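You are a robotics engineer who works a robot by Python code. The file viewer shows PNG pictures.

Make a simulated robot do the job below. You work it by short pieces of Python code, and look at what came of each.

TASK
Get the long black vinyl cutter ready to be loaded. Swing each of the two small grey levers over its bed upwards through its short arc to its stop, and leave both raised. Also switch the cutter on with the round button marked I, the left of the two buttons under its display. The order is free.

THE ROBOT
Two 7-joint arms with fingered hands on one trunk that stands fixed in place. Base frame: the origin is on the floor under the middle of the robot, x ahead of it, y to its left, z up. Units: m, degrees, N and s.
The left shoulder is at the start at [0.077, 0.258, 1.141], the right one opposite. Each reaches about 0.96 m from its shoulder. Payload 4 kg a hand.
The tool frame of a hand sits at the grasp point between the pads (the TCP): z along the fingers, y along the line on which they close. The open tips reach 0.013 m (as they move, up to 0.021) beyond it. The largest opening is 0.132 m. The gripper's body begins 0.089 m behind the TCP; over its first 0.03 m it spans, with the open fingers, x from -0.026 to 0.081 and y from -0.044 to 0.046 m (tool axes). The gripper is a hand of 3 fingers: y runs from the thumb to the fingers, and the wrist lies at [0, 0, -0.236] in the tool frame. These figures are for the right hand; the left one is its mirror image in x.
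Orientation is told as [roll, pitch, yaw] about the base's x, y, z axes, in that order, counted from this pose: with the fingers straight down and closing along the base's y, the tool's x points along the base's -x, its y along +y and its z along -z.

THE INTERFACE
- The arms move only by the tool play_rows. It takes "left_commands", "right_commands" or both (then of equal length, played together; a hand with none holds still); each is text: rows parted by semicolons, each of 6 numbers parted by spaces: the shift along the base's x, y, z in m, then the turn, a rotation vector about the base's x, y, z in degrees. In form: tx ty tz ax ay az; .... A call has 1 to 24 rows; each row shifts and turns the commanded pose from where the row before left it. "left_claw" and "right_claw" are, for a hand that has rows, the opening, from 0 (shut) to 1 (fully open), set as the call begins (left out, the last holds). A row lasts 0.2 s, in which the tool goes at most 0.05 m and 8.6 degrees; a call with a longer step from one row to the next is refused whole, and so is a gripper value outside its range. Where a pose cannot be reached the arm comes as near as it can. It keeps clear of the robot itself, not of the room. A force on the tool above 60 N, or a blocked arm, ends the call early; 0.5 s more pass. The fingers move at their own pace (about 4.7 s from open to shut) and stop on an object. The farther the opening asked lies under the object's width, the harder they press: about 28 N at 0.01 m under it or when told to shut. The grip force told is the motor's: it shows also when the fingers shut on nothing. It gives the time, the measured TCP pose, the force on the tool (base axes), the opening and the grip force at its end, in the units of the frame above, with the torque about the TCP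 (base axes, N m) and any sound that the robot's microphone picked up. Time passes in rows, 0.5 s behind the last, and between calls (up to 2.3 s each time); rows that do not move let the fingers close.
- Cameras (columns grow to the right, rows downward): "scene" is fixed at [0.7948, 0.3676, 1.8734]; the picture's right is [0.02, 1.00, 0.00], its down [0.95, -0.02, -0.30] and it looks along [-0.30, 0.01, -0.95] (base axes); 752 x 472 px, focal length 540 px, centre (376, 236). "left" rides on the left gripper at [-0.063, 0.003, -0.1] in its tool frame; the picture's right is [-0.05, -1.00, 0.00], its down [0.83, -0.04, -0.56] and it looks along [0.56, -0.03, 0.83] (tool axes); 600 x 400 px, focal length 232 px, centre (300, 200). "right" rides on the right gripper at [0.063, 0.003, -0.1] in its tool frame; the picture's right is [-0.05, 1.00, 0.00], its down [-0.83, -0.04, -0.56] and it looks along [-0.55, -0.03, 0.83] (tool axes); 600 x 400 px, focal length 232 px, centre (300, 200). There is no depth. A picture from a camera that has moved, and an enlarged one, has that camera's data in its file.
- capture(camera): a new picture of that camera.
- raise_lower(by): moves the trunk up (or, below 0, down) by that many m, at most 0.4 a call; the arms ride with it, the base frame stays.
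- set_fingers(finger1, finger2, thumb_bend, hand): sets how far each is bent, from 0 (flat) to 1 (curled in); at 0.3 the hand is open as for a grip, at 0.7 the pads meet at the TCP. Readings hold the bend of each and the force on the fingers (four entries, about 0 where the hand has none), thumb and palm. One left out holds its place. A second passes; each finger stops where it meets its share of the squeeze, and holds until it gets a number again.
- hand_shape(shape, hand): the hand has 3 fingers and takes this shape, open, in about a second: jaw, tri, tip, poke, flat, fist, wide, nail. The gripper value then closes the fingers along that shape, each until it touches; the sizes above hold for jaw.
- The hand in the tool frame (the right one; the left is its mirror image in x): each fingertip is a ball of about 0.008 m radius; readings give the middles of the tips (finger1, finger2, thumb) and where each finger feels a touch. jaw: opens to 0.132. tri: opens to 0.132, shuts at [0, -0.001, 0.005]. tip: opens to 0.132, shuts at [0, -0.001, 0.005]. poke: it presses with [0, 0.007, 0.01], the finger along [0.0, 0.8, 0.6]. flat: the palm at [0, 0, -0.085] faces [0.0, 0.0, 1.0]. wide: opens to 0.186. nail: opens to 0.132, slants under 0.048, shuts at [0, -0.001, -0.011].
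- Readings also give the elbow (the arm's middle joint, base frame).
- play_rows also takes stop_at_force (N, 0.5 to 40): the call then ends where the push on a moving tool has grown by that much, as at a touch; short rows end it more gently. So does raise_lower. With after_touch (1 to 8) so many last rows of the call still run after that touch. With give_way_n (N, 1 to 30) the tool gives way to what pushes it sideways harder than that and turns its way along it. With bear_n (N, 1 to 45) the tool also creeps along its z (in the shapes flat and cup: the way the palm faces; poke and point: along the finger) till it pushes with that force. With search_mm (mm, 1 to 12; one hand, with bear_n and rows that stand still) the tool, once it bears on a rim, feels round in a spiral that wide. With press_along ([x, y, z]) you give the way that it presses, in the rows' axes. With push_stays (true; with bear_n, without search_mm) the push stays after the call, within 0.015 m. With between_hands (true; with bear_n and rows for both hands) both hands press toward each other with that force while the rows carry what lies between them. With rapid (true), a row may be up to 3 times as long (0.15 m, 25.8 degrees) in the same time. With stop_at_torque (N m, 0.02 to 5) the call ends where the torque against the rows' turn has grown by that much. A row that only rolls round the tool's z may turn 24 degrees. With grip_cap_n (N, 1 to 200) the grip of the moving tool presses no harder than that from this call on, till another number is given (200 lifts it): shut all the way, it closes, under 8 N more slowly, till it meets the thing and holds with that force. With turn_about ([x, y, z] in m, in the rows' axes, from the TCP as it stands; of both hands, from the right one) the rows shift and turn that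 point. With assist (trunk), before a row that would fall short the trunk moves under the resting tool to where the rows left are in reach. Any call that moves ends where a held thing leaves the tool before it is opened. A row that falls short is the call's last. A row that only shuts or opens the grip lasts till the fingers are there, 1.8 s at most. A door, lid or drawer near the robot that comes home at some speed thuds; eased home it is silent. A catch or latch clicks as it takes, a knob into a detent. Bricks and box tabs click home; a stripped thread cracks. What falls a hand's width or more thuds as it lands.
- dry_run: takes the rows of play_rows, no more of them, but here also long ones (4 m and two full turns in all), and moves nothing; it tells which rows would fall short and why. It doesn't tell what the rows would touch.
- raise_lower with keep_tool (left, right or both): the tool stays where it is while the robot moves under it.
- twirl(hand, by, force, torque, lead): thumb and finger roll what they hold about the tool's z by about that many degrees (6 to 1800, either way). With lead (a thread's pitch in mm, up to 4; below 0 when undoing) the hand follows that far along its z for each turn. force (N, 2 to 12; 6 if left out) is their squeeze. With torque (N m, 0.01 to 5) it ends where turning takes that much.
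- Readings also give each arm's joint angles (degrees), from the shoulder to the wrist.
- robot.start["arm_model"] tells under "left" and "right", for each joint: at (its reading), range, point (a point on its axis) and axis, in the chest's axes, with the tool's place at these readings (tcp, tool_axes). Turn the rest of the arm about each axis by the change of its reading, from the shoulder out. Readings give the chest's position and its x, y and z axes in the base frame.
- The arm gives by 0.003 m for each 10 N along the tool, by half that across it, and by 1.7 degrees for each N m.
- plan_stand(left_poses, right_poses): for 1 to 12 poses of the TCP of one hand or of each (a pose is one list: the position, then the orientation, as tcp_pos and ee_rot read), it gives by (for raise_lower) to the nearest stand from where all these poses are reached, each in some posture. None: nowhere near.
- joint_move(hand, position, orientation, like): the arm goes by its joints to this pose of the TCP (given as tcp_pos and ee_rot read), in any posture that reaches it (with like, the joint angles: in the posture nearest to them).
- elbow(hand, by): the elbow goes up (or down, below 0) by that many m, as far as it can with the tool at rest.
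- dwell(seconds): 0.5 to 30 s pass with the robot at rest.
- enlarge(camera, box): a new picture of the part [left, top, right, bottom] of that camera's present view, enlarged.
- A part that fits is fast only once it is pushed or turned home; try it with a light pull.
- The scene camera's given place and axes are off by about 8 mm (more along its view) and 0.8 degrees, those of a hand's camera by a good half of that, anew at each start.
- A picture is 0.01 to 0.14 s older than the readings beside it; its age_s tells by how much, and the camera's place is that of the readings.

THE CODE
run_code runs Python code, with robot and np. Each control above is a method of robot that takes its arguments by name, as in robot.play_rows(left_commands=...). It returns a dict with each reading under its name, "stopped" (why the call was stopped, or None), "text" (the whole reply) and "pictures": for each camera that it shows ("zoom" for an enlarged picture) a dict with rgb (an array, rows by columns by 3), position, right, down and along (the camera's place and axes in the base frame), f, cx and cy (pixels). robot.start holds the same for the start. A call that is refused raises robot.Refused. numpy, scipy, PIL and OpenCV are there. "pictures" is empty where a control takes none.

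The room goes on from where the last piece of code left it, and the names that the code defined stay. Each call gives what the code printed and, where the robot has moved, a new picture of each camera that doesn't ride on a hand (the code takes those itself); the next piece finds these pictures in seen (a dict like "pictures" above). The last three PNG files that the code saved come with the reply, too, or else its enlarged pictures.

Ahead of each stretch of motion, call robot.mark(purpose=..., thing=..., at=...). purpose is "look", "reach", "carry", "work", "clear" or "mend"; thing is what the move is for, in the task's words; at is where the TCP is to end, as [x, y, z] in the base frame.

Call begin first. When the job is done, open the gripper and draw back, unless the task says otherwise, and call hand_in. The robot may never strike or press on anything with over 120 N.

Request:
begin()

```text
The code runs in /workdir/runs/start0.
clock: 0.0
left_tcp_pos: [0.3894, 0.4262, 1.2129]
left_ee_rot: [0.0, 0.0, 0.2]
left_ft_force: [-0.2, -0.1, 0.1]
left_wrist_torque: [0.01, 0.0, 0.0]
left_gripper_width: 0.132
left_grasp_force: 0.0
left_shape: jaw
left_bend: [0.3, 0.3, 0.3]
left_finger forces: [0.0, 0.0, 0.0, 0.0, 0.1, 0.0]
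left_fingertips: [[-0.0115, 0.0741, 0.0048], [0.0119, 0.0738, 0.0045], [0.0003, -0.0749, 0.0041]]
left_joint angles: [22.6, 113.6, 19.1, 100.3, -59.2, 113.2, -71.4]
left_elbow: [0.0776, 0.5628, 1.2888]
right_tcp_pos: [0.4889, 0.0318, 1.1828]
right_ee_rot: [-0.2, 0.1, 0.0]
right_ft_force: [-0.5, -0.8, -0.2]
right_wrist_torque: [0.01, 0.04, 0.0]
right_gripper_width: 0.1321
right_grasp_force: 0.2
right_shape: jaw
right_bend: [0.3, 0.3, 0.3]
right_finger forces: [0.0, 0.0, 0.0, 0.0, 0.1, 0.0]
right_fingertips: [[0.0123, 0.0742, 0.0051], [-0.0121, 0.0744, 0.0052], [-0.0001, -0.0751, 0.003]]
right_joint angles: [123.9, 12.6, -77.7, 74.7, -72.4, 111.4, 157.9]
right_elbow: [0.3868, -0.3023, 1.2745]
trunk travel left (down, up): [-0.18, 0.281]
chest position: [0.0435, 0.0006, 1.1483]
chest axes: [[0.9787, -0.0004, -0.2053], [0.0, 1.0, -0.0018], [0.2053, 0.0018, 0.9787]]
at 0 s; pictures: scene
```

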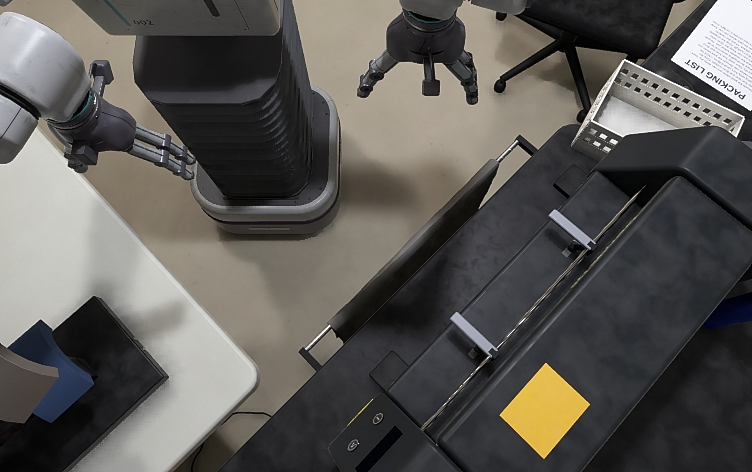

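```python
from PIL import Image
print(robot.start.keys())
s=robot.start['pictures']['scene']
print({k:v for k,v in s.items() if k!='rgb'})
print(robot.start['arm_model'])
def save(p,n): Image.fromarray(p['rgb']).save(n)
for c in ['left','right']:
    r=robot.capture(camera=c); p=r['pictures'][c]; save(p,c+'0.png'); print({k:v for k,v in p.items() if k!='rgb'})
    globals()[c+'0']=p
r=robot.enlarge(camera='scene',box=[300,180,752,472]); save(r['pictures']['zoom'],'z.png')
```

```text
dict_keys(['stopped', 'text', 'clock', 'left_tcp_pos', 'left_ee_rot', 'left_ft_force', 'left_wrist_torque', 'left_gripper_width', 'left_grasp_force', 'left_shape', 'left_bend', 'left_finger forces', 'left_fingertips', 'left_joint angles', 'left_elbow', 'right_tcp_pos', 'right_ee_rot', 'right_ft_force', 'right_wrist_torque', 'right_gripper_width', 'right_grasp_force', 'right_shape', 'right_bend', 'right_finger forces', 'right_fingertips', 'right_joint angles', 'right_elbow', 'trunk travel left (down, up)', 'chest position', 'chest axes', 'pictures', 'arm_model'])
{'position': array([0.7948, 0.3676, 1.8734]), 'right': array([0.017 , 0.9999, 0.    ]), 'down': array([ 0.9547, -0.0162, -0.2971]), 'along': array([-0.2971,  0.0051, -0.9548]), 'f': 540.3, 'cx': 376.0, 'cy': 236.0, 'age_s': 0.119}
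{'left': {'at': [22.59, 113.64, 19.06, 100.29, -59.21, 113.15, -71.42], 'range': [[-66.0, 170.0], [-23.0, 147.0], [-147.0, 147.0], [2.0, 144.0], [-164.0, 164.0], [-115.0, 115.0], [-172.0, 172.0]], 'point': [[0.0353, 0.1825, 0.0006], [0.0353, 0.2561, 0.0007], [0.0194, 0.3493, 0.0385], [0.0062, 0.5628, 0.147], [0.0975, 0.5555, 0.2295], [0.2725, 0.4195, 0.3682], [0.2839, 0.4197, 0.3144]], 'axis': [[0.0004, -1.0, -0.0018], [0.9218, -0.0004, 0.3878], [0.1558, -0.9154, -0.3712], [0.6366, 0.3804, -0.6709], [-0.771, 0.2932, -0.5653], [0.3101, 0.9482, 0.0689], [-0.2084, -0.003, 0.978]], 'slides': [False, False, False, False, False, False, False], 'tcp': [0.3217, 0.4202, 0.137], 'tool_axes': [[-0.9781, -0.0011, -0.2084], [-0.0017, 1.0, 0.0027], [0.2084, 0.003, -0.978]]}, 'right': {'at': [123.86, 12.58, -77.65, 74.73, -72.44, 111.36, 157.86], 'range': [[-66.0, 170.0], [-23.0, 147.0], [-147.0, 147.0], [2.0, 144.0], [-164.0, 164.0], [-115.0, 115.0], [-172.0, 172.0]], 'point': [[0.0354, -0.1867, -0.0001], [0.0355, -0.2603, -0.0002], [0.1178, -0.2826, 0.0555], [0.3118, -0.3045, 0.1948], [0.3677, -0.2164, 0.2604], [0.3763, 0.0264, 0.3571], [0.3878, 0.0265, 0.3033]], 'axis': [[0.0004, -1.0, -0.0018], [0.5605, 0.0017, -0.8282], [0.8084, -0.2185, 0.5466], [-0.586, -0.2103, 0.7826], [0.267, 0.8617, 0.4315], [-0.9062, 0.3769, -0.1918], [0.2081, 0.0027, -0.9781]], 'slides': [False, False, False, False, False, False, False], 'tcp': [0.4255, 0.027, 0.126], 'tool_axes': [[-0.9781, 0.0, -0.2081], [-0.0006, 1.0, 0.0026], [0.2081, 0.0027, -0.9781]]}}
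{'position': array([0.453 , 0.427 , 1.3118]), 'right': array([ 5.310e-02, -9.986e-01,  4.000e-04]), 'down': array([-0.8301, -0.044 ,  0.5559]), 'along': array([-0.5551, -0.0298, -0.8312]), 'f': 231.7, 'cx': 300.0, 'cy': 200.0, 'age_s': 0.041}
{'position': array([0.4254, 0.0332, 1.2828]), 'right': array([ 0.0505,  0.9987, -0.002 ]), 'down': array([ 0.8307, -0.0409,  0.5552]), 'along': array([ 0.5544, -0.0297, -0.8317]), 'f': 231.7, 'cx': 300.0, 'cy': 200.0, 'age_s': 0.029}
at 0 s; pictures: left0.png, right0.png, z.png
```

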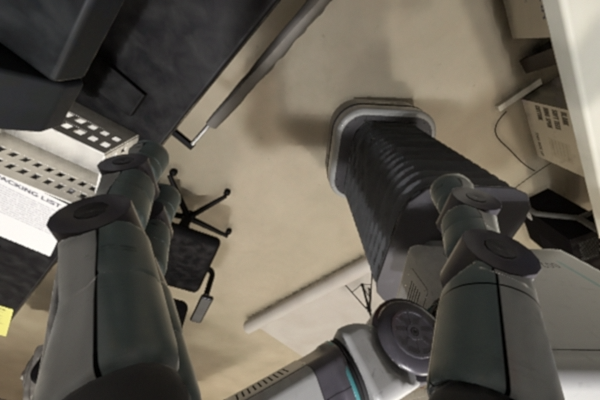

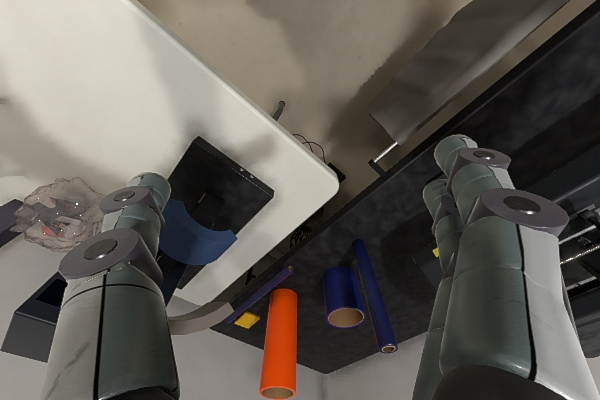

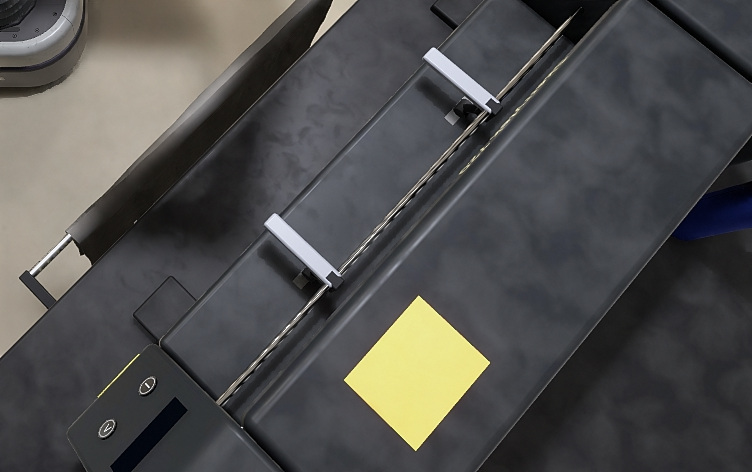

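```python
Z={}
for n,b in [('a',[430,295,530,375]),('b',[525,190,625,270]),('c',[325,385,445,472])]:
    r=robot.enlarge(camera='scene',box=b); p=r['pictures']['zoom']; Z[n]=p; save(p,'z%s.png'%n); print(p['rgb'].shape,{k:v for k,v in p.items() if k!='rgb'})
```

```text
(472, 752, 3) {'position': array([0.7948, 0.3676, 1.8734]), 'right': array([0.017 , 0.9999, 0.    ]), 'down': array([ 0.9547, -0.0162, -0.2971]), 'along': array([-0.2971,  0.0051, -0.9548]), 'f': 3187.9, 'cx': -237.6, 'cy': -348.1, 'age_s': 0.119}
(472, 752, 3) {'position': array([0.7948, 0.3676, 1.8734]), 'right': array([0.017 , 0.9999, 0.    ]), 'down': array([ 0.9547, -0.0162, -0.2971]), 'along': array([-0.2971,  0.0051, -0.9548]), 'f': 3187.9, 'cx': -798.1, 'cy': 271.4, 'age_s': 0.119}
(472, 752, 3) {'position': array([0.7948, 0.3676, 1.8734]), 'right': array([0.017 , 0.9999, 0.    ]), 'down': array([ 0.9547, -0.0162, -0.2971]), 'along': array([-0.2971,  0.0051, -0.9548]), 'f': 2931.4, 'cx': 327.2, 'cy': -808.4, 'age_s': 0.119}
at 0 s; pictures: za.png, zb.png, zc.png
```

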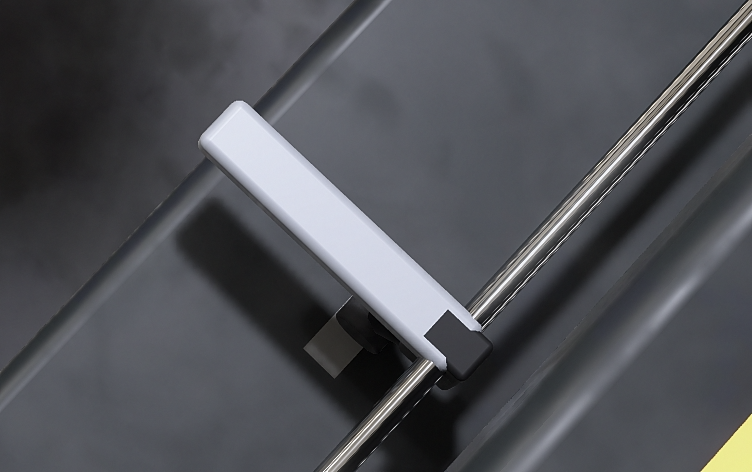

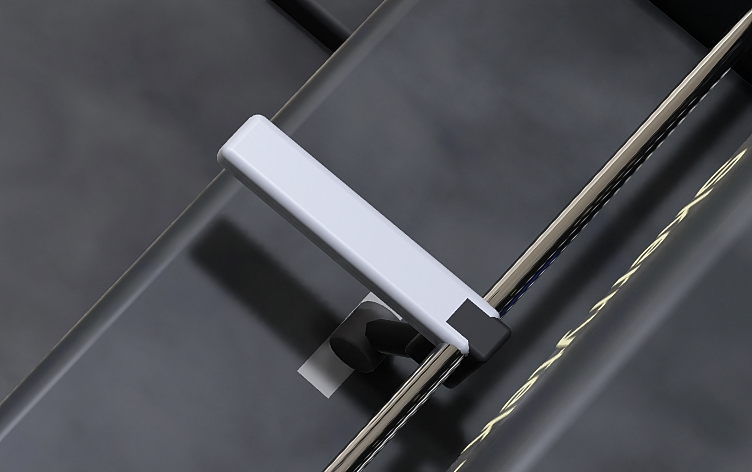

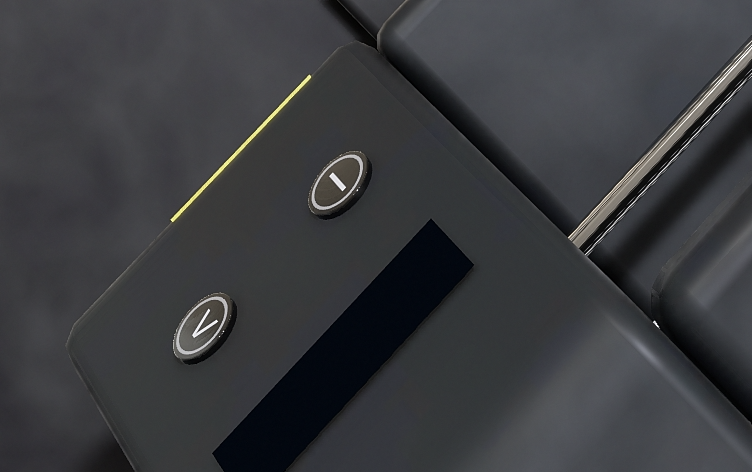

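```python
def show(p,n,g=0.6):
    Image.fromarray((255*(p['rgb']/255.)**g).astype(np.uint8)).save(n)
for n,c,b in [('r1','right',[500,170,600,290]),('l1','left',[0,0,240,160]),('r2','right',[340,80,520,290])]:
    r=robot.enlarge(camera=c,box=b); p=r['pictures']['zoom']; Z[n]=p; show(p,'z%s.png'%n); print(p['rgb'].shape,{k:v for k,v in p.items() if k!='rgb'})
```

```text
(400, 600, 3) {'position': array([0.4254, 0.0332, 1.2828]), 'right': array([ 0.0505,  0.9987, -0.002 ]), 'down': array([ 0.8307, -0.0409,  0.5552]), 'along': array([ 0.5544, -0.0297, -0.8317]), 'f': 772.3, 'cx': -400.0, 'cy': 100.0, 'age_s': 0.029}
(400, 600, 3) {'position': array([0.453 , 0.427 , 1.3118]), 'right': array([ 5.310e-02, -9.986e-01,  4.000e-04]), 'down': array([-0.8301, -0.044 ,  0.5559]), 'along': array([-0.5551, -0.0298, -0.8312]), 'f': 579.2, 'cx': 750.0, 'cy': 500.0, 'age_s': 0.041}
(400, 600, 3) {'position': array([0.4254, 0.0332, 1.2828]), 'right': array([ 0.0505,  0.9987, -0.002 ]), 'down': array([ 0.8307, -0.0409,  0.5552]), 'along': array([ 0.5544, -0.0297, -0.8317]), 'f': 441.3, 'cx': 52.4, 'cy': 228.6, 'age_s': 0.029}
at 0 s; pictures: zr1.png, zl1.png, zr2.png
```

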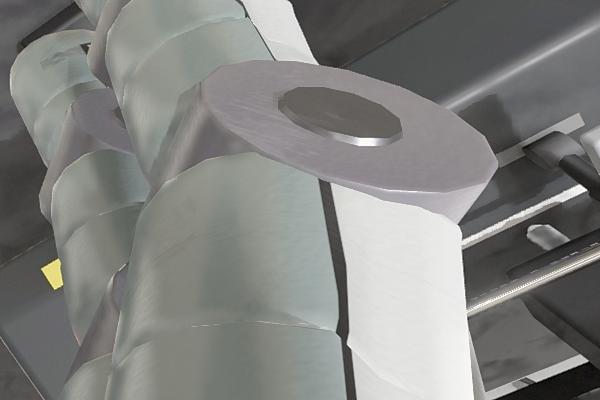

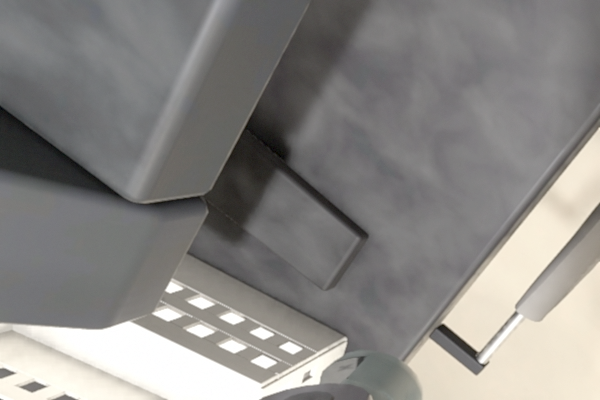

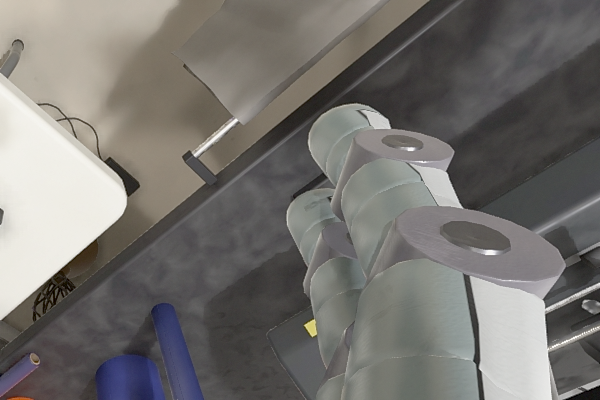

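```python
for n,c,b in [('s1','scene',[490,115,680,235]),('s2','scene',[285,315,445,415]),('r3','right',[550,195,600,275])]:
    r=robot.enlarge(camera=c,box=b); p=r['pictures']['zoom']; Z[n]=p; show(p,'z%s.png'%n); print(p['rgb'].shape,{k:v for k,v in p.items() if k!='rgb'})
```

```text
(472, 752, 3) {'position': array([0.7948, 0.3676, 1.8734]), 'right': array([0.017 , 0.9999, 0.    ]), 'down': array([ 0.9547, -0.0162, -0.2971]), 'along': array([-0.2971,  0.0051, -0.9548]), 'f': 2125.3, 'cx': -446.1, 'cy': 475.9, 'age_s': 0.119}
(472, 752, 3) {'position': array([0.7948, 0.3676, 1.8734]), 'right': array([0.017 , 0.9999, 0.    ]), 'down': array([ 0.9547, -0.0162, -0.2971]), 'along': array([-0.2971,  0.0051, -0.9548]), 'f': 2539.5, 'cx': 427.7, 'cy': -370.3, 'age_s': 0.119}
(400, 600, 3) {'position': array([0.4254, 0.0332, 1.2828]), 'right': array([ 0.0505,  0.9987, -0.002 ]), 'down': array([ 0.8307, -0.0409,  0.5552]), 'along': array([ 0.5544, -0.0297, -0.8317]), 'f': 1158.4, 'cx': -900.0, 'cy': 25.0, 'age_s': 0.029}
at 0 s; pictures: zs1.png, zs2.png, zr3.png
```

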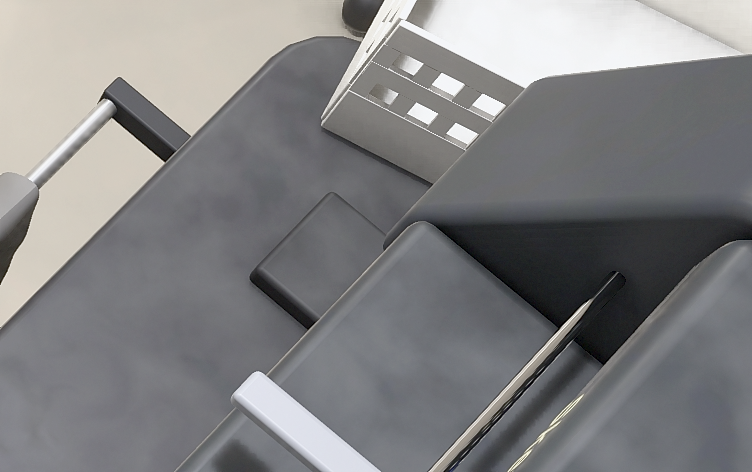

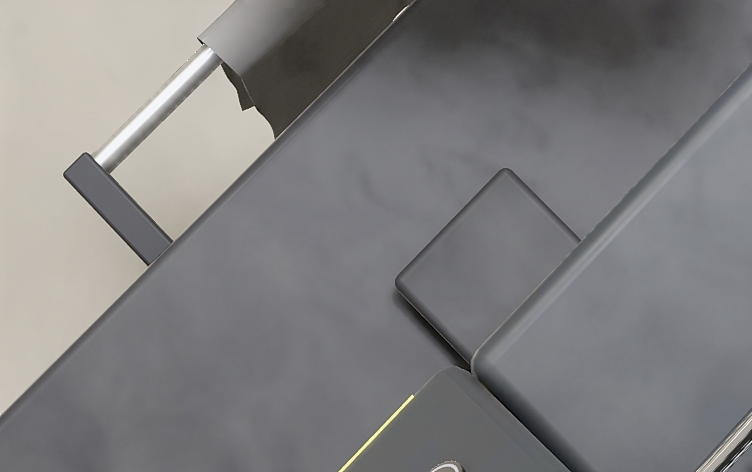

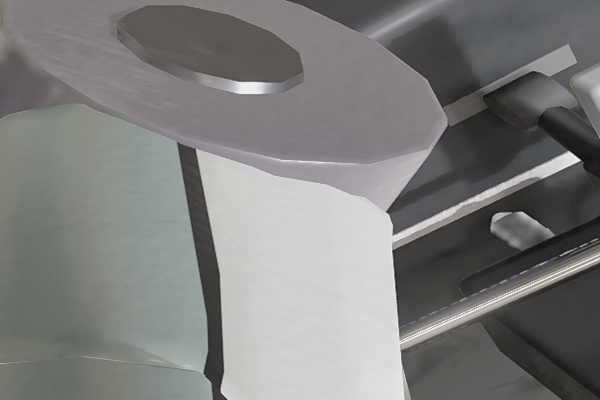

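```python
np.set_printoptions(precision=4,suppress=True)
def ray(p,u,v):
    d=np.array(p['along'])+(u-p['cx'])/p['f']*np.array(p['right'])+(v-p['cy'])/p['f']*np.array(p['down'])
    return np.array(p['position']),d/np.linalg.norm(d)
def tri(*obs):
    A=np.zeros((3,3));b=np.zeros(3);R=[ray(*o) for o in obs]
    for o,d in R:
        M=np.eye(3)-np.outer(d,d);A+=M;b+=M@o
    x=np.linalg.solve(A,b)
    return x,[round(float(np.linalg.norm(np.cross(x-o,d))),4) for o,d in R]
def atz(p,u,v,z):
    o,d=ray(p,u,v);return o+d*(z-o[2])/d[2]
def proj(p,x):
    d=np.array(x)-p['position'];w=d@p['along']
    return np.array([p['cx']+p['f']*(d@p['right'])/w,p['cy']+p['f']*(d@p['down'])/w])
print('bed corner',tri((Z['s1'],421,226),(Z['l1'],133,196)))
print('foot c1',tri((Z['s1'],331,193),(Z['l1'],327,287)))
print('foot c2',tri((Z['s1'],254,270),(Z['l1'],364,236)))
print('bracket',tri((Z['s1'],120,77),(Z['l1'],477,374)))
print('basket',tri((Z['s1'],322,125),(Z['l1'],347,340)))
print('cap',tri((Z['s1'],533,82),(Z['l1'],105,326)))
print('bracket R',tri((Z['s2'],64,174),(Z['r2'],182,157)))
print('yellow',tri((Z['c'],172,220),(Z['r1'],55,291)))
print('roller',tri((Z['a'],362,322),(Z['r3'],530,98)))
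for z in [0.85,0.9,0.95,1.0]:
    print(z,atz(Z['a'],222,122,z),atz(Z['a'],465,345,z),atz(Z['b'],240,135,z),atz(Z['b'],483,333,z),atz(Z['c'],337,182,z))
```

```text
bed corner (array([0.3892, 0.7878, 0.9338]), [0.0056, 0.0056])
foot c1 (array([0.291 , 0.8185, 0.7541]), [0.0076, 0.0076])
foot c2 (array([0.3403, 0.7652, 0.7627]), [0.0072, 0.0072])
bracket (array([0.1923, 0.7179, 0.7093]), [0.0084, 0.0084])
basket (array([0.2337, 0.8308, 0.7297]), [0.0051, 0.0051])
cap (array([0.3042, 0.8636, 0.9171]), [0.0045, 0.0045])
bracket R (array([0.6897, 0.203 , 0.7156]), [0.0046, 0.0046])
yellow (array([0.8296, 0.3174, 0.9251]), [0.0028, 0.0028])
roller (array([0.7092, 0.5413, 0.9443]), [0.0006, 0.0006])
0.85 [0.6371 0.5181 0.85  ] [0.7087 0.5904 0.85  ] [0.4337 0.7276 0.85  ] [0.5052 0.8008 0.85  ] [0.8195 0.3705 0.85  ]
0.9 [0.6448 0.5108 0.9   ] [0.7129 0.5795 0.9   ] [0.4513 0.71   0.9   ] [0.5193 0.7797 0.9   ] [0.8183 0.3703 0.9   ]
0.95 [0.6525 0.5034 0.95  ] [0.7171 0.5687 0.95  ] [0.469  0.6924 0.95  ] [0.5335 0.7585 0.95  ] [0.8171 0.3702 0.95  ]
1.0 [0.6602 0.4961 1.    ] [0.7213 0.5578 1.    ] [0.4866 0.6748 1.    ] [0.5476 0.7373 1.    ] [0.8159 0.3701 1.    ]
at 0 s; pictures: none, as the robot has not moved
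```

```python
S=robot.start['pictures']['scene']
# rod direction
a=atz(Z['c'],578,245,0.99); b=atz(Z['s1'],617,280,0.99)
V=(b-a)/np.linalg.norm(b-a); U=np.array([V[1],-V[0],0]); print(U,V,np.degrees(np.arctan2(U[1],U[0])),np.linalg.norm(b-a))
a=atz(Z['s2'],478,365,0.933); b=atz(Z['s1'],421,226,0.933); print((b-a)/np.linalg.norm(b-a),np.linalg.norm(b-a))
UP=np.array([0,0,1.])
def uv(x): return np.array([x@U,x@V,x[2]])
print('bed corners',uv(a),uv(b))
print('cam',uv(S['position']))
print('roller a',uv(atz(Z['a'],362,322,0.944)),'roller b',uv(atz(Z['b'],365,336,0.944)))
for z in [0.97,0.98,0.99,1.0,1.01]:
    print(z,'a',uv(atz(Z['a'],222,122,z)),uv(atz(Z['a'],465,345,z)),'b',uv(atz(Z['b'],240,135,z)),uv(atz(Z['b'],483,333,z)),'rodend',uv(atz(Z['s1'],617,280,z)))
for z in [0.95,0.97,0.99]:
    print(z,'I',uv(atz(Z['c'],337,182,z)),'V',uv(atz(Z['c'],203,326,z)))
print(uv(np.array([0.8296,0.3174,0.9251])))
print(uv(np.array(robot.start['left_tcp_pos'])),uv(np.array([0.077,0.258,1.141])),uv(np.array(robot.start['right_tcp_pos'])))
for n,c,b in [('btn','scene',[360,405,400,432]),('lh','scene',[345,20,495,115])]:
    r=robot.enlarge(camera=c,box=b); p=r['pictures']['zoom']; Z[n]=p; show(p,'z%s.png'%n); print(p['rgb'].shape,{k:v for k,v in p.items() if k!='rgb'})
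```

```text
[0.7192 0.6949 0.    ] [-0.6949  0.7192  0.    ] 44.0154785393107 0.5730563497988937
[-0.6956  0.7184 -0.    ] 0.565040963058186
bed corners [ 0.8265 -0.262   0.933 ] [0.8259 0.303  0.933 ]
cam [ 0.827  -0.2879  1.8734]
roller a [ 0.8862 -0.104   0.944 ] roller b [0.8865 0.1517 0.944 ]
0.97 a [ 0.8192 -0.0956  0.97  ] [ 0.909  -0.0936  0.97  ] b [0.8186 0.1621 0.97  ] [0.9089 0.1648 0.97  ] rodend [0.9062 0.322  0.97  ]
0.98 a [ 0.8193 -0.0978  0.98  ] [ 0.9081 -0.0958  0.98  ] b [0.8187 0.1571 0.98  ] [0.908  0.1597 0.98  ] rodend [0.9053 0.3152 0.98  ]
0.99 a [ 0.8194 -0.0999  0.99  ] [ 0.9072 -0.0979  0.99  ] b [0.8188 0.1522 0.99  ] [0.9071 0.1547 0.99  ] rodend [0.9044 0.3085 0.99  ]
1.0 a [ 0.8195 -0.102   1.    ] [ 0.9063 -0.1001  1.    ] b [0.8189 0.1472 1.    ] [0.9062 0.1497 1.    ] rodend [0.9036 0.3017 1.    ]
1.01 a [ 0.8196 -0.1042  1.01  ] [ 0.9054 -0.1022  1.01  ] b [0.819  0.1422 1.01  ] [0.9053 0.1447 1.01  ] rodend [0.9027 0.295  1.01  ]
0.95 I [ 0.8449 -0.3016  0.95  ] V [ 0.8454 -0.3579  0.95  ]
0.97 I [ 0.8445 -0.3013  0.97  ] V [ 0.845  -0.3564  0.97  ]
0.99 I [ 0.8441 -0.301   0.99  ] V [ 0.8446 -0.3549  0.99  ]
[ 0.8172 -0.3482  0.9251]
[0.5762 0.0359 1.2129] [0.2346 0.132  1.141 ] [ 0.3737 -0.3168  1.1828]
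(472, 752, 3) {'position': array([0.7948, 0.3676, 1.8734]), 'right': array([0.017 , 0.9999, 0.    ]), 'down': array([ 0.9547, -0.0162, -0.2971]), 'along': array([-0.2971,  0.0051, -0.9548]), 'f': 8645.2, 'cx': 312.0, 'cy': -2684.0, 'age_s': 0.119}
(472, 752, 3) {'position': array([0.7948, 0.3676, 1.8734]), 'right': array([0.017 , 0.9999, 0.    ]), 'down': array([ 0.9547, -0.0162, -0.2971]), 'along': array([-0.2971,  0.0051, -0.9548]), 'f': 2684.6, 'cx': 157.4, 'cy': 1073.2, 'age_s': 0.119}
at 0 s; pictures: zbtn.png, zlh.png
```

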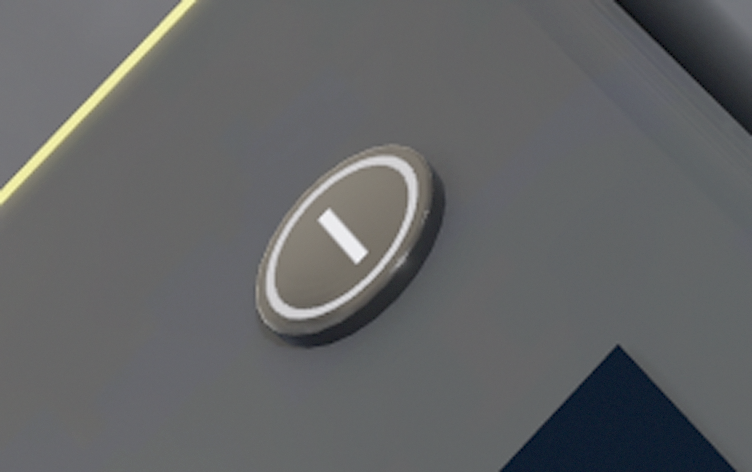

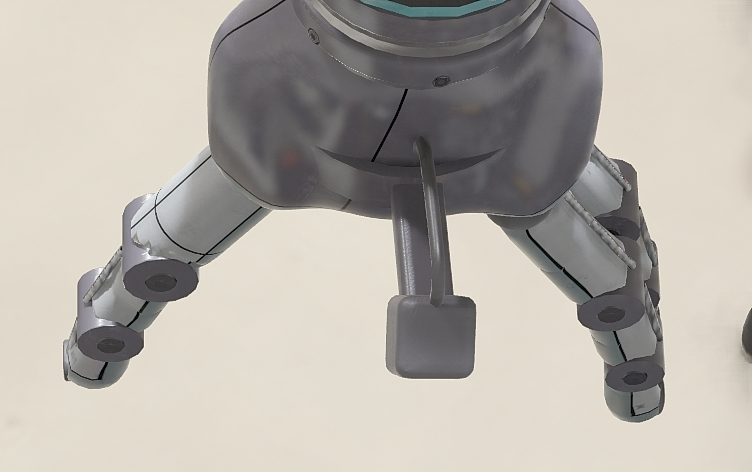

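```python
def W(u,v,z): return u*U+v*V+z*UP
robot.mark(purpose='reach',thing='left grey lever',at=W(0.83,0.15,0.965).tolist())
r=robot.hand_shape(shape='poke',hand='left'); print(r['text']); last=r
p=robot.capture(camera='left')['pictures']['left']; show(p,'l.png'); Z['lpoke']=p
p=robot.enlarge(camera='scene',box=[345,20,495,115])['pictures']['zoom']; Z['lh2']=p; show(p,'z.png')
```

```text
clock: 1.6
left_tcp_pos: [0.3898, 0.4264, 1.2133]
left_ee_rot: [-0.1, 0.1, 0.2]
left_ft_force: [0.5, -0.2, -0.1]
left_wrist_torque: [0.01, 0.02, 0.01]
left_gripper_width: 0.0002
left_grasp_force: 0.1
left_shape: poke
left_bend: [0.73, 0.73, 1.0]
left_finger forces: [0.0, 0.1, 0.0, 0.0, 0.0, 0.0]
left_fingertips: [[-0.0118, 0.0141, -0.0192], [0.0121, 0.0141, -0.019], [0.0009, 0.0255, -0.0149]]
left_joint angles: [22.5, 113.7, 19.1, 100.1, -59.1, 113.1, -71.5]
left_elbow: [0.0812, 0.5626, 1.2912]
right_tcp_pos: [0.4893, 0.0321, 1.1824]
right_ee_rot: [-0.2, 0.1, 0.0]
right_ft_force: [-0.7, 0.7, 0.5]
right_wrist_torque: [-0.01, 0.01, -0.02]
right_gripper_width: 0.1321
right_grasp_force: 0.0
right_shape: jaw
right_bend: [0.3, 0.3, 0.3]
right_finger forces: [0.1, 0.0, 0.0, 0.1, 0.0, 0.1]
right_fingertips: [[0.0123, 0.0742, 0.0051], [-0.0121, 0.0744, 0.0052], [-0.0001, -0.0751, 0.003]]
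right_joint angles: [123.8, 12.5, -77.7, 74.6, -72.5, 111.4, 157.8]
right_elbow: [0.3868, -0.3023, 1.2745]
trunk travel left (down, up): [-0.18, 0.281]
chest position: [0.0435, 0.0006, 1.1483]
chest axes: [[0.9787, -0.0004, -0.2053], [0.0, 1.0, -0.0018], [0.2053, 0.0018, 0.9787]]
at 2 s; pictures: scene, l.png, z.png
```

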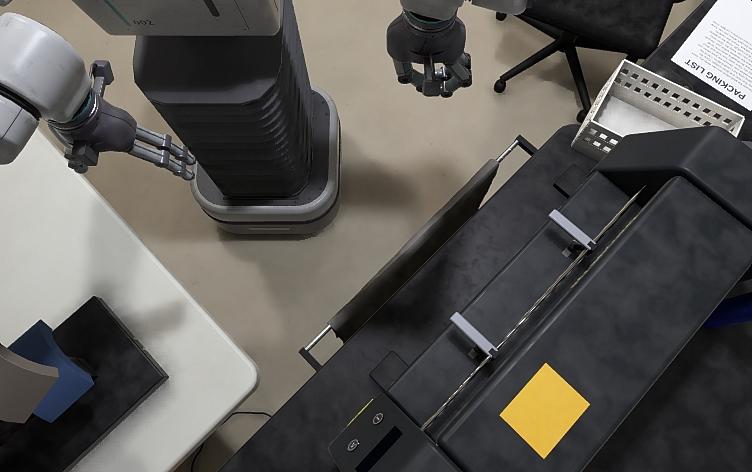

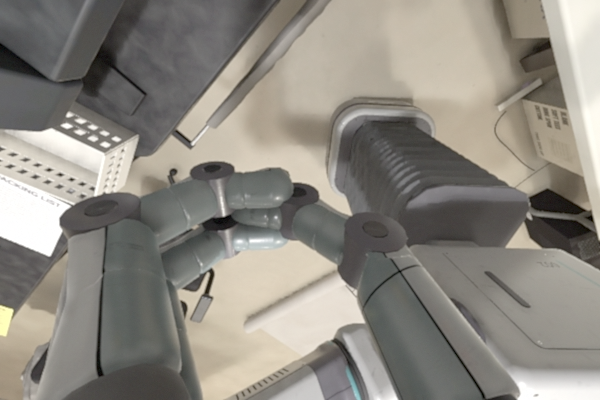

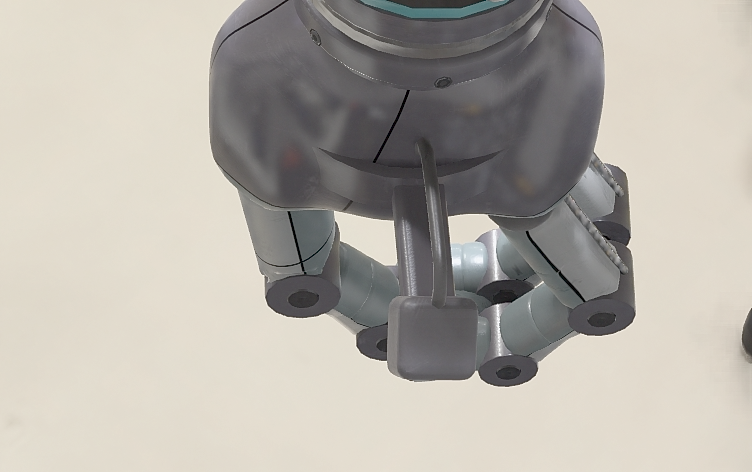

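```python
r=robot.capture(camera='left'); print(r['text']); p=r['pictures']['left']; show(p,'l.png'); Z['lpoke']=p
p=robot.enlarge(camera='scene',box=[345,20,495,115])['pictures']['zoom']; Z['lh2']=p; show(p,'z.png')
```

```text
taken
at 2 s; pictures: l.png, z.png
```

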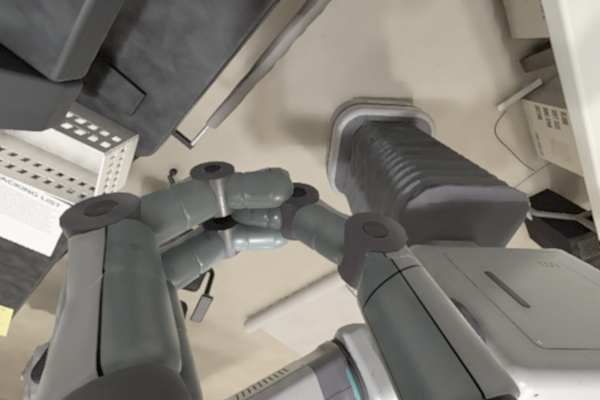

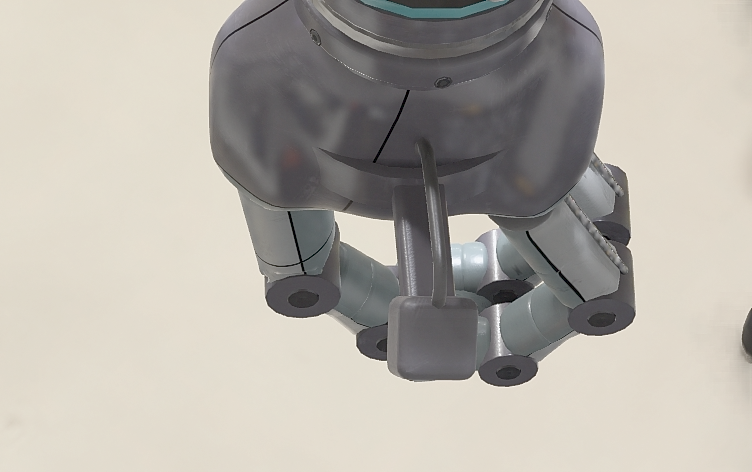

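```python
from scipy.spatial.transform import Rotation as Rot
R0=np.diag([-1.,1,-1])
def Rof(rpy): return Rot.from_euler('xyz',rpy,degrees=True).as_matrix()@R0
YAW=44.0
def pose(r,h='left'): return np.array(r[h+'_tcp_pos']),Rof(r[h+'_ee_rot'])
def seg(p0,Ra,p1,Rb,step=0.04,ang=7.5,n=None):
    d=p1-p0; rv=Rot.from_matrix(Rb@Ra.T).as_rotvec(degrees=True)
    if n is None: n=int(max(1,np.ceil(np.linalg.norm(d)/step),np.ceil(np.linalg.norm(rv)/ang)))
    return [np.r_[d/n,rv/n] for i in range(n)]
def txt(rows): return '; '.join(' '.join('%.5f'%x for x in r) for r in rows)
def brief(r):
    p,R=pose(r); f=np.array(r['left_ft_force'])
    print('stopped',r['stopped'],'| tcp uvz',uv(p),'rot',r['left_ee_rot'],'| F uvz',uv(f),'T',r['left_wrist_torque'])
    print('\n'.join(l for l in r['text'].split('\n') if not l.startswith(('right_','chest','trunk','left_tcp','left_ee','left_ft_force:','left_wrist','left_shape','left_grasp'))))
p0,Ra=pose(last)
Rb=Rof([0,-56,YAW]); print(Rb)
B=W(0.8445,-0.3013,0.97)
pre=B-0.11*Rb[:,2]
rows=seg(p0,Ra,pre,Rb)+seg(pre,Rb,B-0.01*Rb[:,2],Rb)
print(len(rows),uv(pre))
print(robot.dry_run(left_commands=txt(rows))['text'])
```

```text
[[-0.4022 -0.6947  0.5964]
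 [-0.3884  0.7193  0.5759]
 [-0.829   0.     -0.5592]]
14 [ 0.7533 -0.3013  1.0315]
every row is in reach
left fingertips at the last pose, as now bent (base frame): [[0.793, 0.365, 0.997], [0.783, 0.356, 0.978], [0.783, 0.37, 0.985]]
at 2 s; pictures: scene
```

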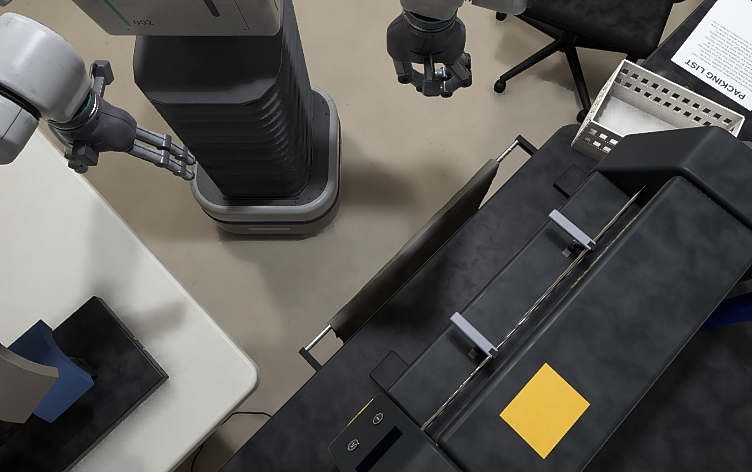

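```python
robot.mark(purpose='reach',thing='round button marked I',at=(B-0.02*Rb[:,2]).tolist())
mid=p0+0.7*(pre-p0)
rows=seg(p0,Ra,mid,Rb,ang=8.0)
d=robot.dry_run(left_commands=txt(rows))['text']; print(d)
if d.startswith('every'):
    last=robot.play_rows(left_commands=txt(rows)); brief(last)
    p=robot.capture(camera='left')['pictures']['left']; Z['m1']=p; show(p,'l.png')
    print(proj(p,B),proj(p,W(0.82,-0.1,0.99)),proj(p,W(0.82,0.15,0.99)))
```

```text
every row is in reach
left fingertips at the last pose, as now bent (base frame): [[0.625, 0.343, 1.108], [0.616, 0.334, 1.088], [0.615, 0.349, 1.096]]
stopped None | tcp uvz [ 0.701  -0.2041  1.0872] rot [0.4, -56.3, 43.8] | F uvz [ 0.0743 -0.2109  0.9   ] T [-0.04, -0.02, -0.03]
clock: 3.9
left_gripper_width: 0.0002
left_bend: [0.72, 0.72, 1.0]
left_finger forces: [0.0, 0.0, 0.0, 0.0, 0.1, 0.0]
left_fingertips: [[-0.0122, 0.0183, -0.0222], [0.0117, 0.0178, -0.0222], [-0.0001, 0.0291, -0.02]]
left_joint angles: [-21.4, 143.3, 38.6, 106.7, -108.4, 78.1, 13.2]
left_elbow: [0.2523, 0.4454, 1.3664]
left joints allow a turn about the tool's z of: [180.0, -170.0]
[378.8389 129.0642] [204.9302 125.671 ] [-32.6377 113.7888]
at 4 s; pictures: scene, l.png
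```

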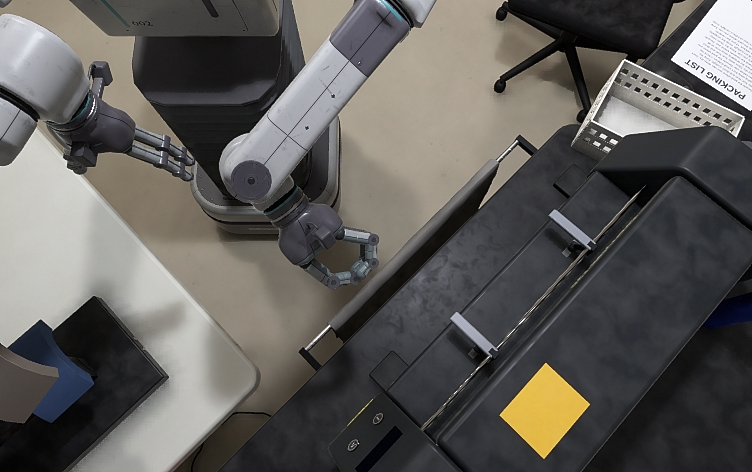

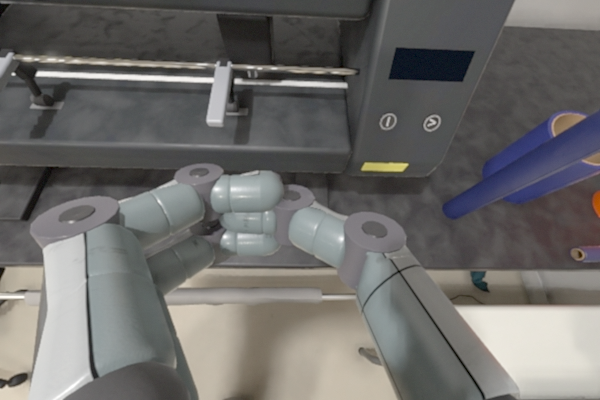

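```python
def zoom(n,c,b,g=0.6):
    p=robot.enlarge(camera=c,box=[int(x) for x in b])['pictures']['zoom']; Z[n]=p; show(p,'z%s.png'%n,g); return p
zoom('m1b','left',[300,35,510,185]); zoom('m1a','left',[160,50,280,135]); zoom('m1h','scene',[295,220,395,300])
pose_m1=pose(last)
```

```text
at 4 s; pictures: zm1b.png, zm1a.png, zm1h.png
```

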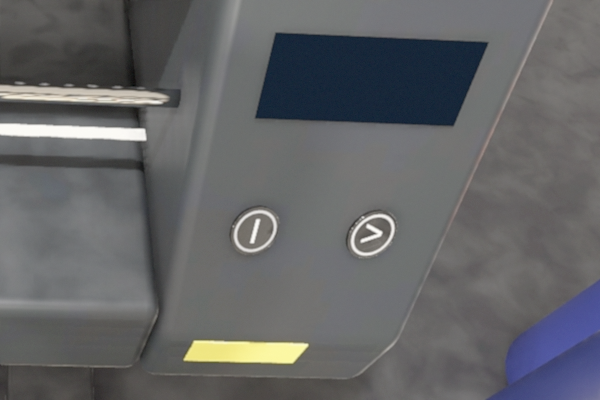

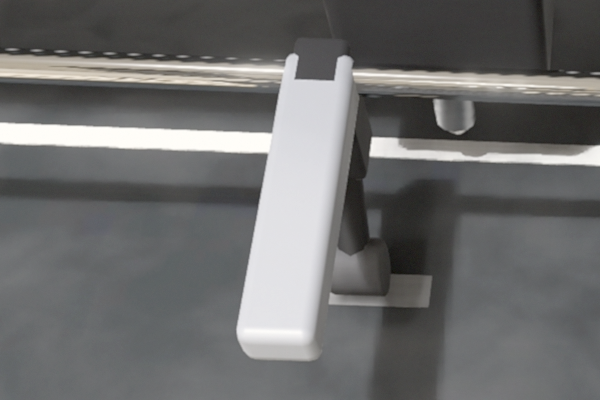

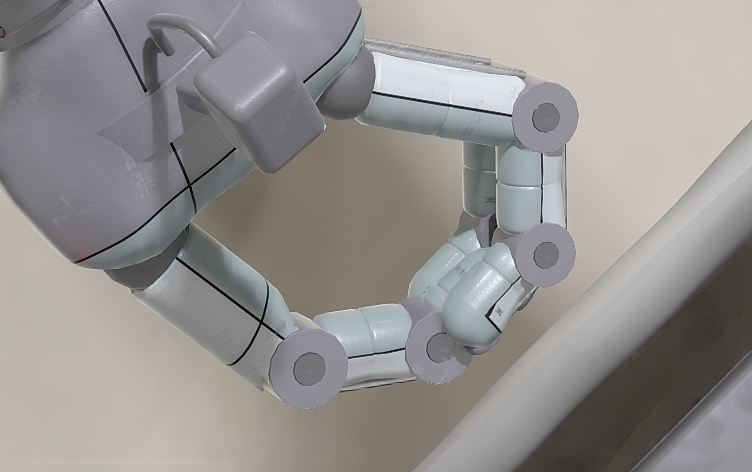

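```python
def t(n,*o):
    x,e=tri(*o); print(n,uv(x),e); return x
t('I',(Z['c'],337,182),(Z['m1b'],255,231))
t('V',(Z['c'],203,326),(Z['m1b'],372,235))
t('disp bl',(Z['c'],430,219),(Z['m1b'],256,118))
t('disp tl',(Z['c'],474,265),(Z['m1b'],276,33))
t('disp br',(Z['c'],212,454),(Z['m1b'],453,125))
t('yel tl',(Z['c'],311,77),(Z['m1b'],193,341))
t('yel tr',(Z['c'],174,221),(Z['m1b'],308,343))
t('lever tip top',(Z['a'],222,123),(Z['m1a'],277,331))
t('notch L',(Z['a'],448,309),(Z['m1a'],295,79))
t('notch R',(Z['a'],424,336),(Z['m1a'],334,80))
t('patch',(Z['a'],304,348),(Z['m1a'],429,307))
t('patch2',(Z['a'],334,378),(Z['m1a'],431,276))
pp,RR=pose_m1
def intool(p,u,v,x,ps):
    pp,RR=ps
    o,d=ray(p,u,v); o=RR.T@(o-pp); d=RR.T@d
    return o+d*(x-o[0])/d[0]
print('cam in tool',RR.T@(Z['m1']['position']-pp), RR.T@Z['m1']['along'])
for n,a,b,x in [('th mid',(309,368),(376,229),-0.0125),('th dist',(441,347),(292,195),-0.011),('f mid',(545,117),(77,213),-0.0245),('f dist',(546,255),(199,172),-0.023)]:
    print(n,intool(Z['m1h'],*a,x,pose_m1),intool(Z['m1'],*b,x,pose_m1))
```

```text
I [ 0.8428 -0.3034  0.9869] [0.0028, 0.0028]
V [ 0.8436 -0.3565  0.9869] [0.0017, 0.0017]
disp bl [ 0.867  -0.2921  1.023 ] [0.0031, 0.0031]
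disp tl [ 0.8822 -0.292   1.0467] [0.003, 0.003]
disp br [ 0.868  -0.3738  1.0235] [0.001, 0.001]
yel tl [ 0.8166 -0.2885  0.9382] [0.003, 0.003]
yel tr [ 0.817  -0.3459  0.9403] [0.0021, 0.0021]
lever tip top [ 0.821  -0.1072  0.9976] [0.0056, 0.0056]
notch L [ 0.8976 -0.101   1.0013] [0.0045, 0.0045]
notch R [ 0.8975 -0.1109  1.0017] [0.0044, 0.0044]
patch [ 0.8799 -0.1262  0.9434] [0.005, 0.005]
patch2 [ 0.8915 -0.1259  0.9435] [0.0046, 0.0046]
cam in tool [-0.0629  0.0043 -0.1022] [ 0.5538 -0.0306  0.8321]
th mid [-0.0125 -0.0096 -0.0477] [-0.0125 -0.0242 -0.0423]
th dist [-0.011  0.018 -0.027] [-0.011   0.0048 -0.0208]
f mid [-0.0245  0.0716 -0.0569] [-0.0245  0.0591 -0.0548]
f dist [-0.023   0.0504 -0.0302] [-0.023   0.0387 -0.0268]
at 4 s; pictures: none, as the robot has not moved
```

```python
last=robot.set_fingers(thumb_bend=0.55,hand='left'); brief(last)
p=robot.capture(camera='left')['pictures']['left']; Z['m2']=p; show(p,'l.png')
zoom('m2h','scene',[295,220,395,310]); pose_m2=pose(last)
```

```text
stopped None | tcp uvz [ 0.6992 -0.2024  1.089 ] rot [0.4, -56.2, 43.8] | F uvz [-1.1336  0.122  -0.3   ] T [0.02, 0.0, 0.0]
clock: 6.0
left_mean force: [0.03, 0.11, -0.12]
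left_gripper_width: 0.0002
left_bend: [0.76, 0.76, 0.95]
left_finger forces: [0.0, 0.0, 0.0, 0.1, 0.1, 0.0]
left_fingertips: [[-0.0123, 0.0135, -0.0233], [0.0115, 0.0135, -0.0234], [-0.0002, 0.0224, -0.0236]]
left_joint angles: [-21.2, 143.4, 38.7, 106.5, -108.1, 78.2, 13.0]
left_elbow: [0.2519, 0.445, 1.3697]
at 6 s; pictures: scene, l.png, zm2h.png
```

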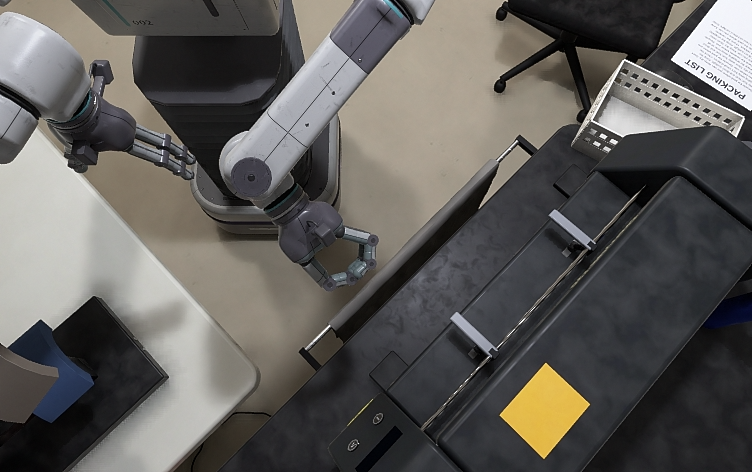

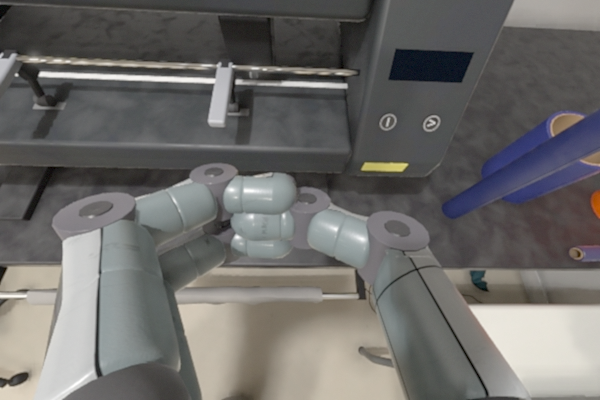

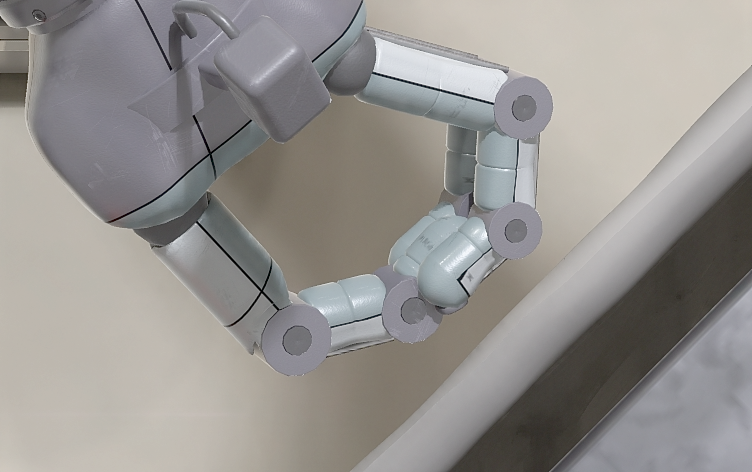

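```python
robot.mark(purpose='mend',thing='pointing finger for the button marked I',at=list(last['left_tcp_pos']))
last=robot.set_fingers(finger1=0.52,finger2=1.0,thumb_bend=1.0,hand='left'); brief(last)
p=robot.capture(camera='left')['pictures']['left']; Z['m2']=p; show(p,'l.png')
zoom('m2h','scene',[295,220,395,310]); pose_m2=pose(last)
```

```text
stopped None | tcp uvz [ 0.6992 -0.2026  1.089 ] rot [0.4, -56.2, 43.8] | F uvz [ 0.1487 -0.4218  0.2   ] T [-0.03, 0.01, -0.01]
clock: 7.2
left_mean force: [0.19, 0.16, -0.01]
left_gripper_width: 0.0011
left_bend: [0.75, 0.78, 0.93]
left_finger forces: [0.1, 0.0, 0.0, 0.0, 0.0, 0.0]
left_fingertips: [[-0.0124, 0.0101, -0.0161], [0.0127, 0.008, -0.0201], [0.0004, 0.0214, -0.0205]]
left_joint angles: [-21.2, 143.4, 38.7, 106.5, -108.1, 78.2, 13.0]
left_elbow: [0.2519, 0.445, 1.3697]
at 7 s; pictures: scene, l.png, zm2h.png
```

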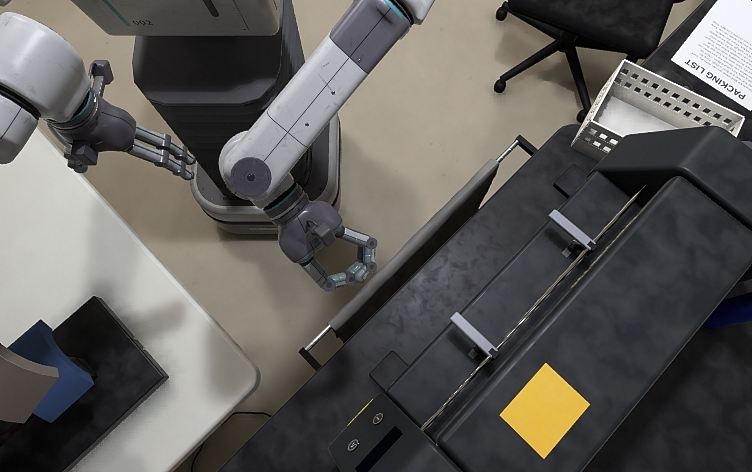

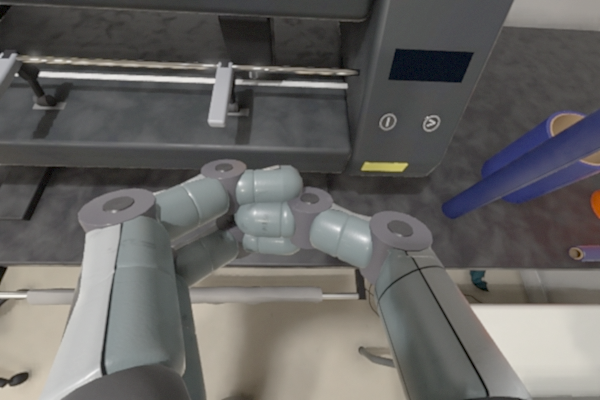

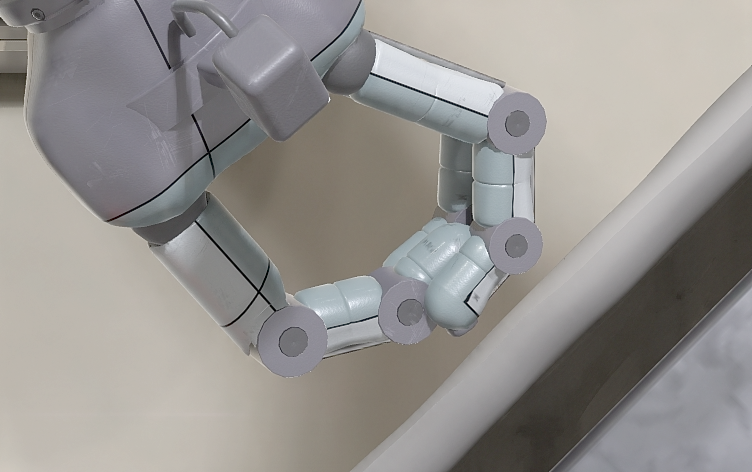

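```python
zoom('m2b','left',[300,35,510,185]); zoom('m2a','left',[160,50,280,135]); zoom('m2l','left',[0,45,120,125])
B=W(0.843,-0.305,0.985)
tipT=np.array([-0.012,0.038,0.013])
robot.mark(purpose='reach',thing='round button marked I',at=(B-0.02*Rb[:,2]-Rb@tipT).tolist())
pre=B-0.088*Rb[:,2]-Rb@np.array([-0.006,0.015,0.013])
p0,Ra=pose(last)
rows=seg(p0,Ra,pre,Rb,step=0.02)
d=robot.dry_run(left_commands=txt(rows))['text']; print(d)
if d.startswith('every'):
    last=robot.play_rows(left_commands=txt(rows)); brief(last)
    p=robot.capture(camera='left')['pictures']['left']; Z['m3']=p; show(p,'l.png'); pose_m3=pose(last)
    c=proj(S,pose_m3[0]); zoom('m3h','scene',[c[0]-60,c[1]-60,c[0]+60,c[1]+40])
```

```text
every row is in reach
left fingertips at the last pose, as now bent (base frame): [[0.752, 0.298, 1.053], [0.741, 0.284, 1.036], [0.737, 0.298, 1.046]]
stopped None | tcp uvz [ 0.7532 -0.3206  1.034 ] rot [0.1, -55.6, 43.8] | F uvz [-0.707  -0.0121  1.5   ] T [-0.01, 0.01, 0.0]
clock: 9.4
left_gripper_width: 0.0011
left_bend: [0.75, 0.78, 0.93]
left_finger forces: [0.0, 0.1, 0.0, 0.0, 0.0, 0.0]
left_fingertips: [[-0.0124, 0.0101, -0.0161], [0.0127, 0.008, -0.0201], [0.0004, 0.0214, -0.0205]]
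left_joint angles: [-58.3, 146.1, 72.7, 82.0, -128.7, 87.3, 2.1]
left_elbow: [0.3629, 0.4224, 1.237]
left joints allow a turn about the tool's z of: [170.0, -170.0]
at 9 s; pictures: scene, zm2l.png, l.png, zm3h.png
```

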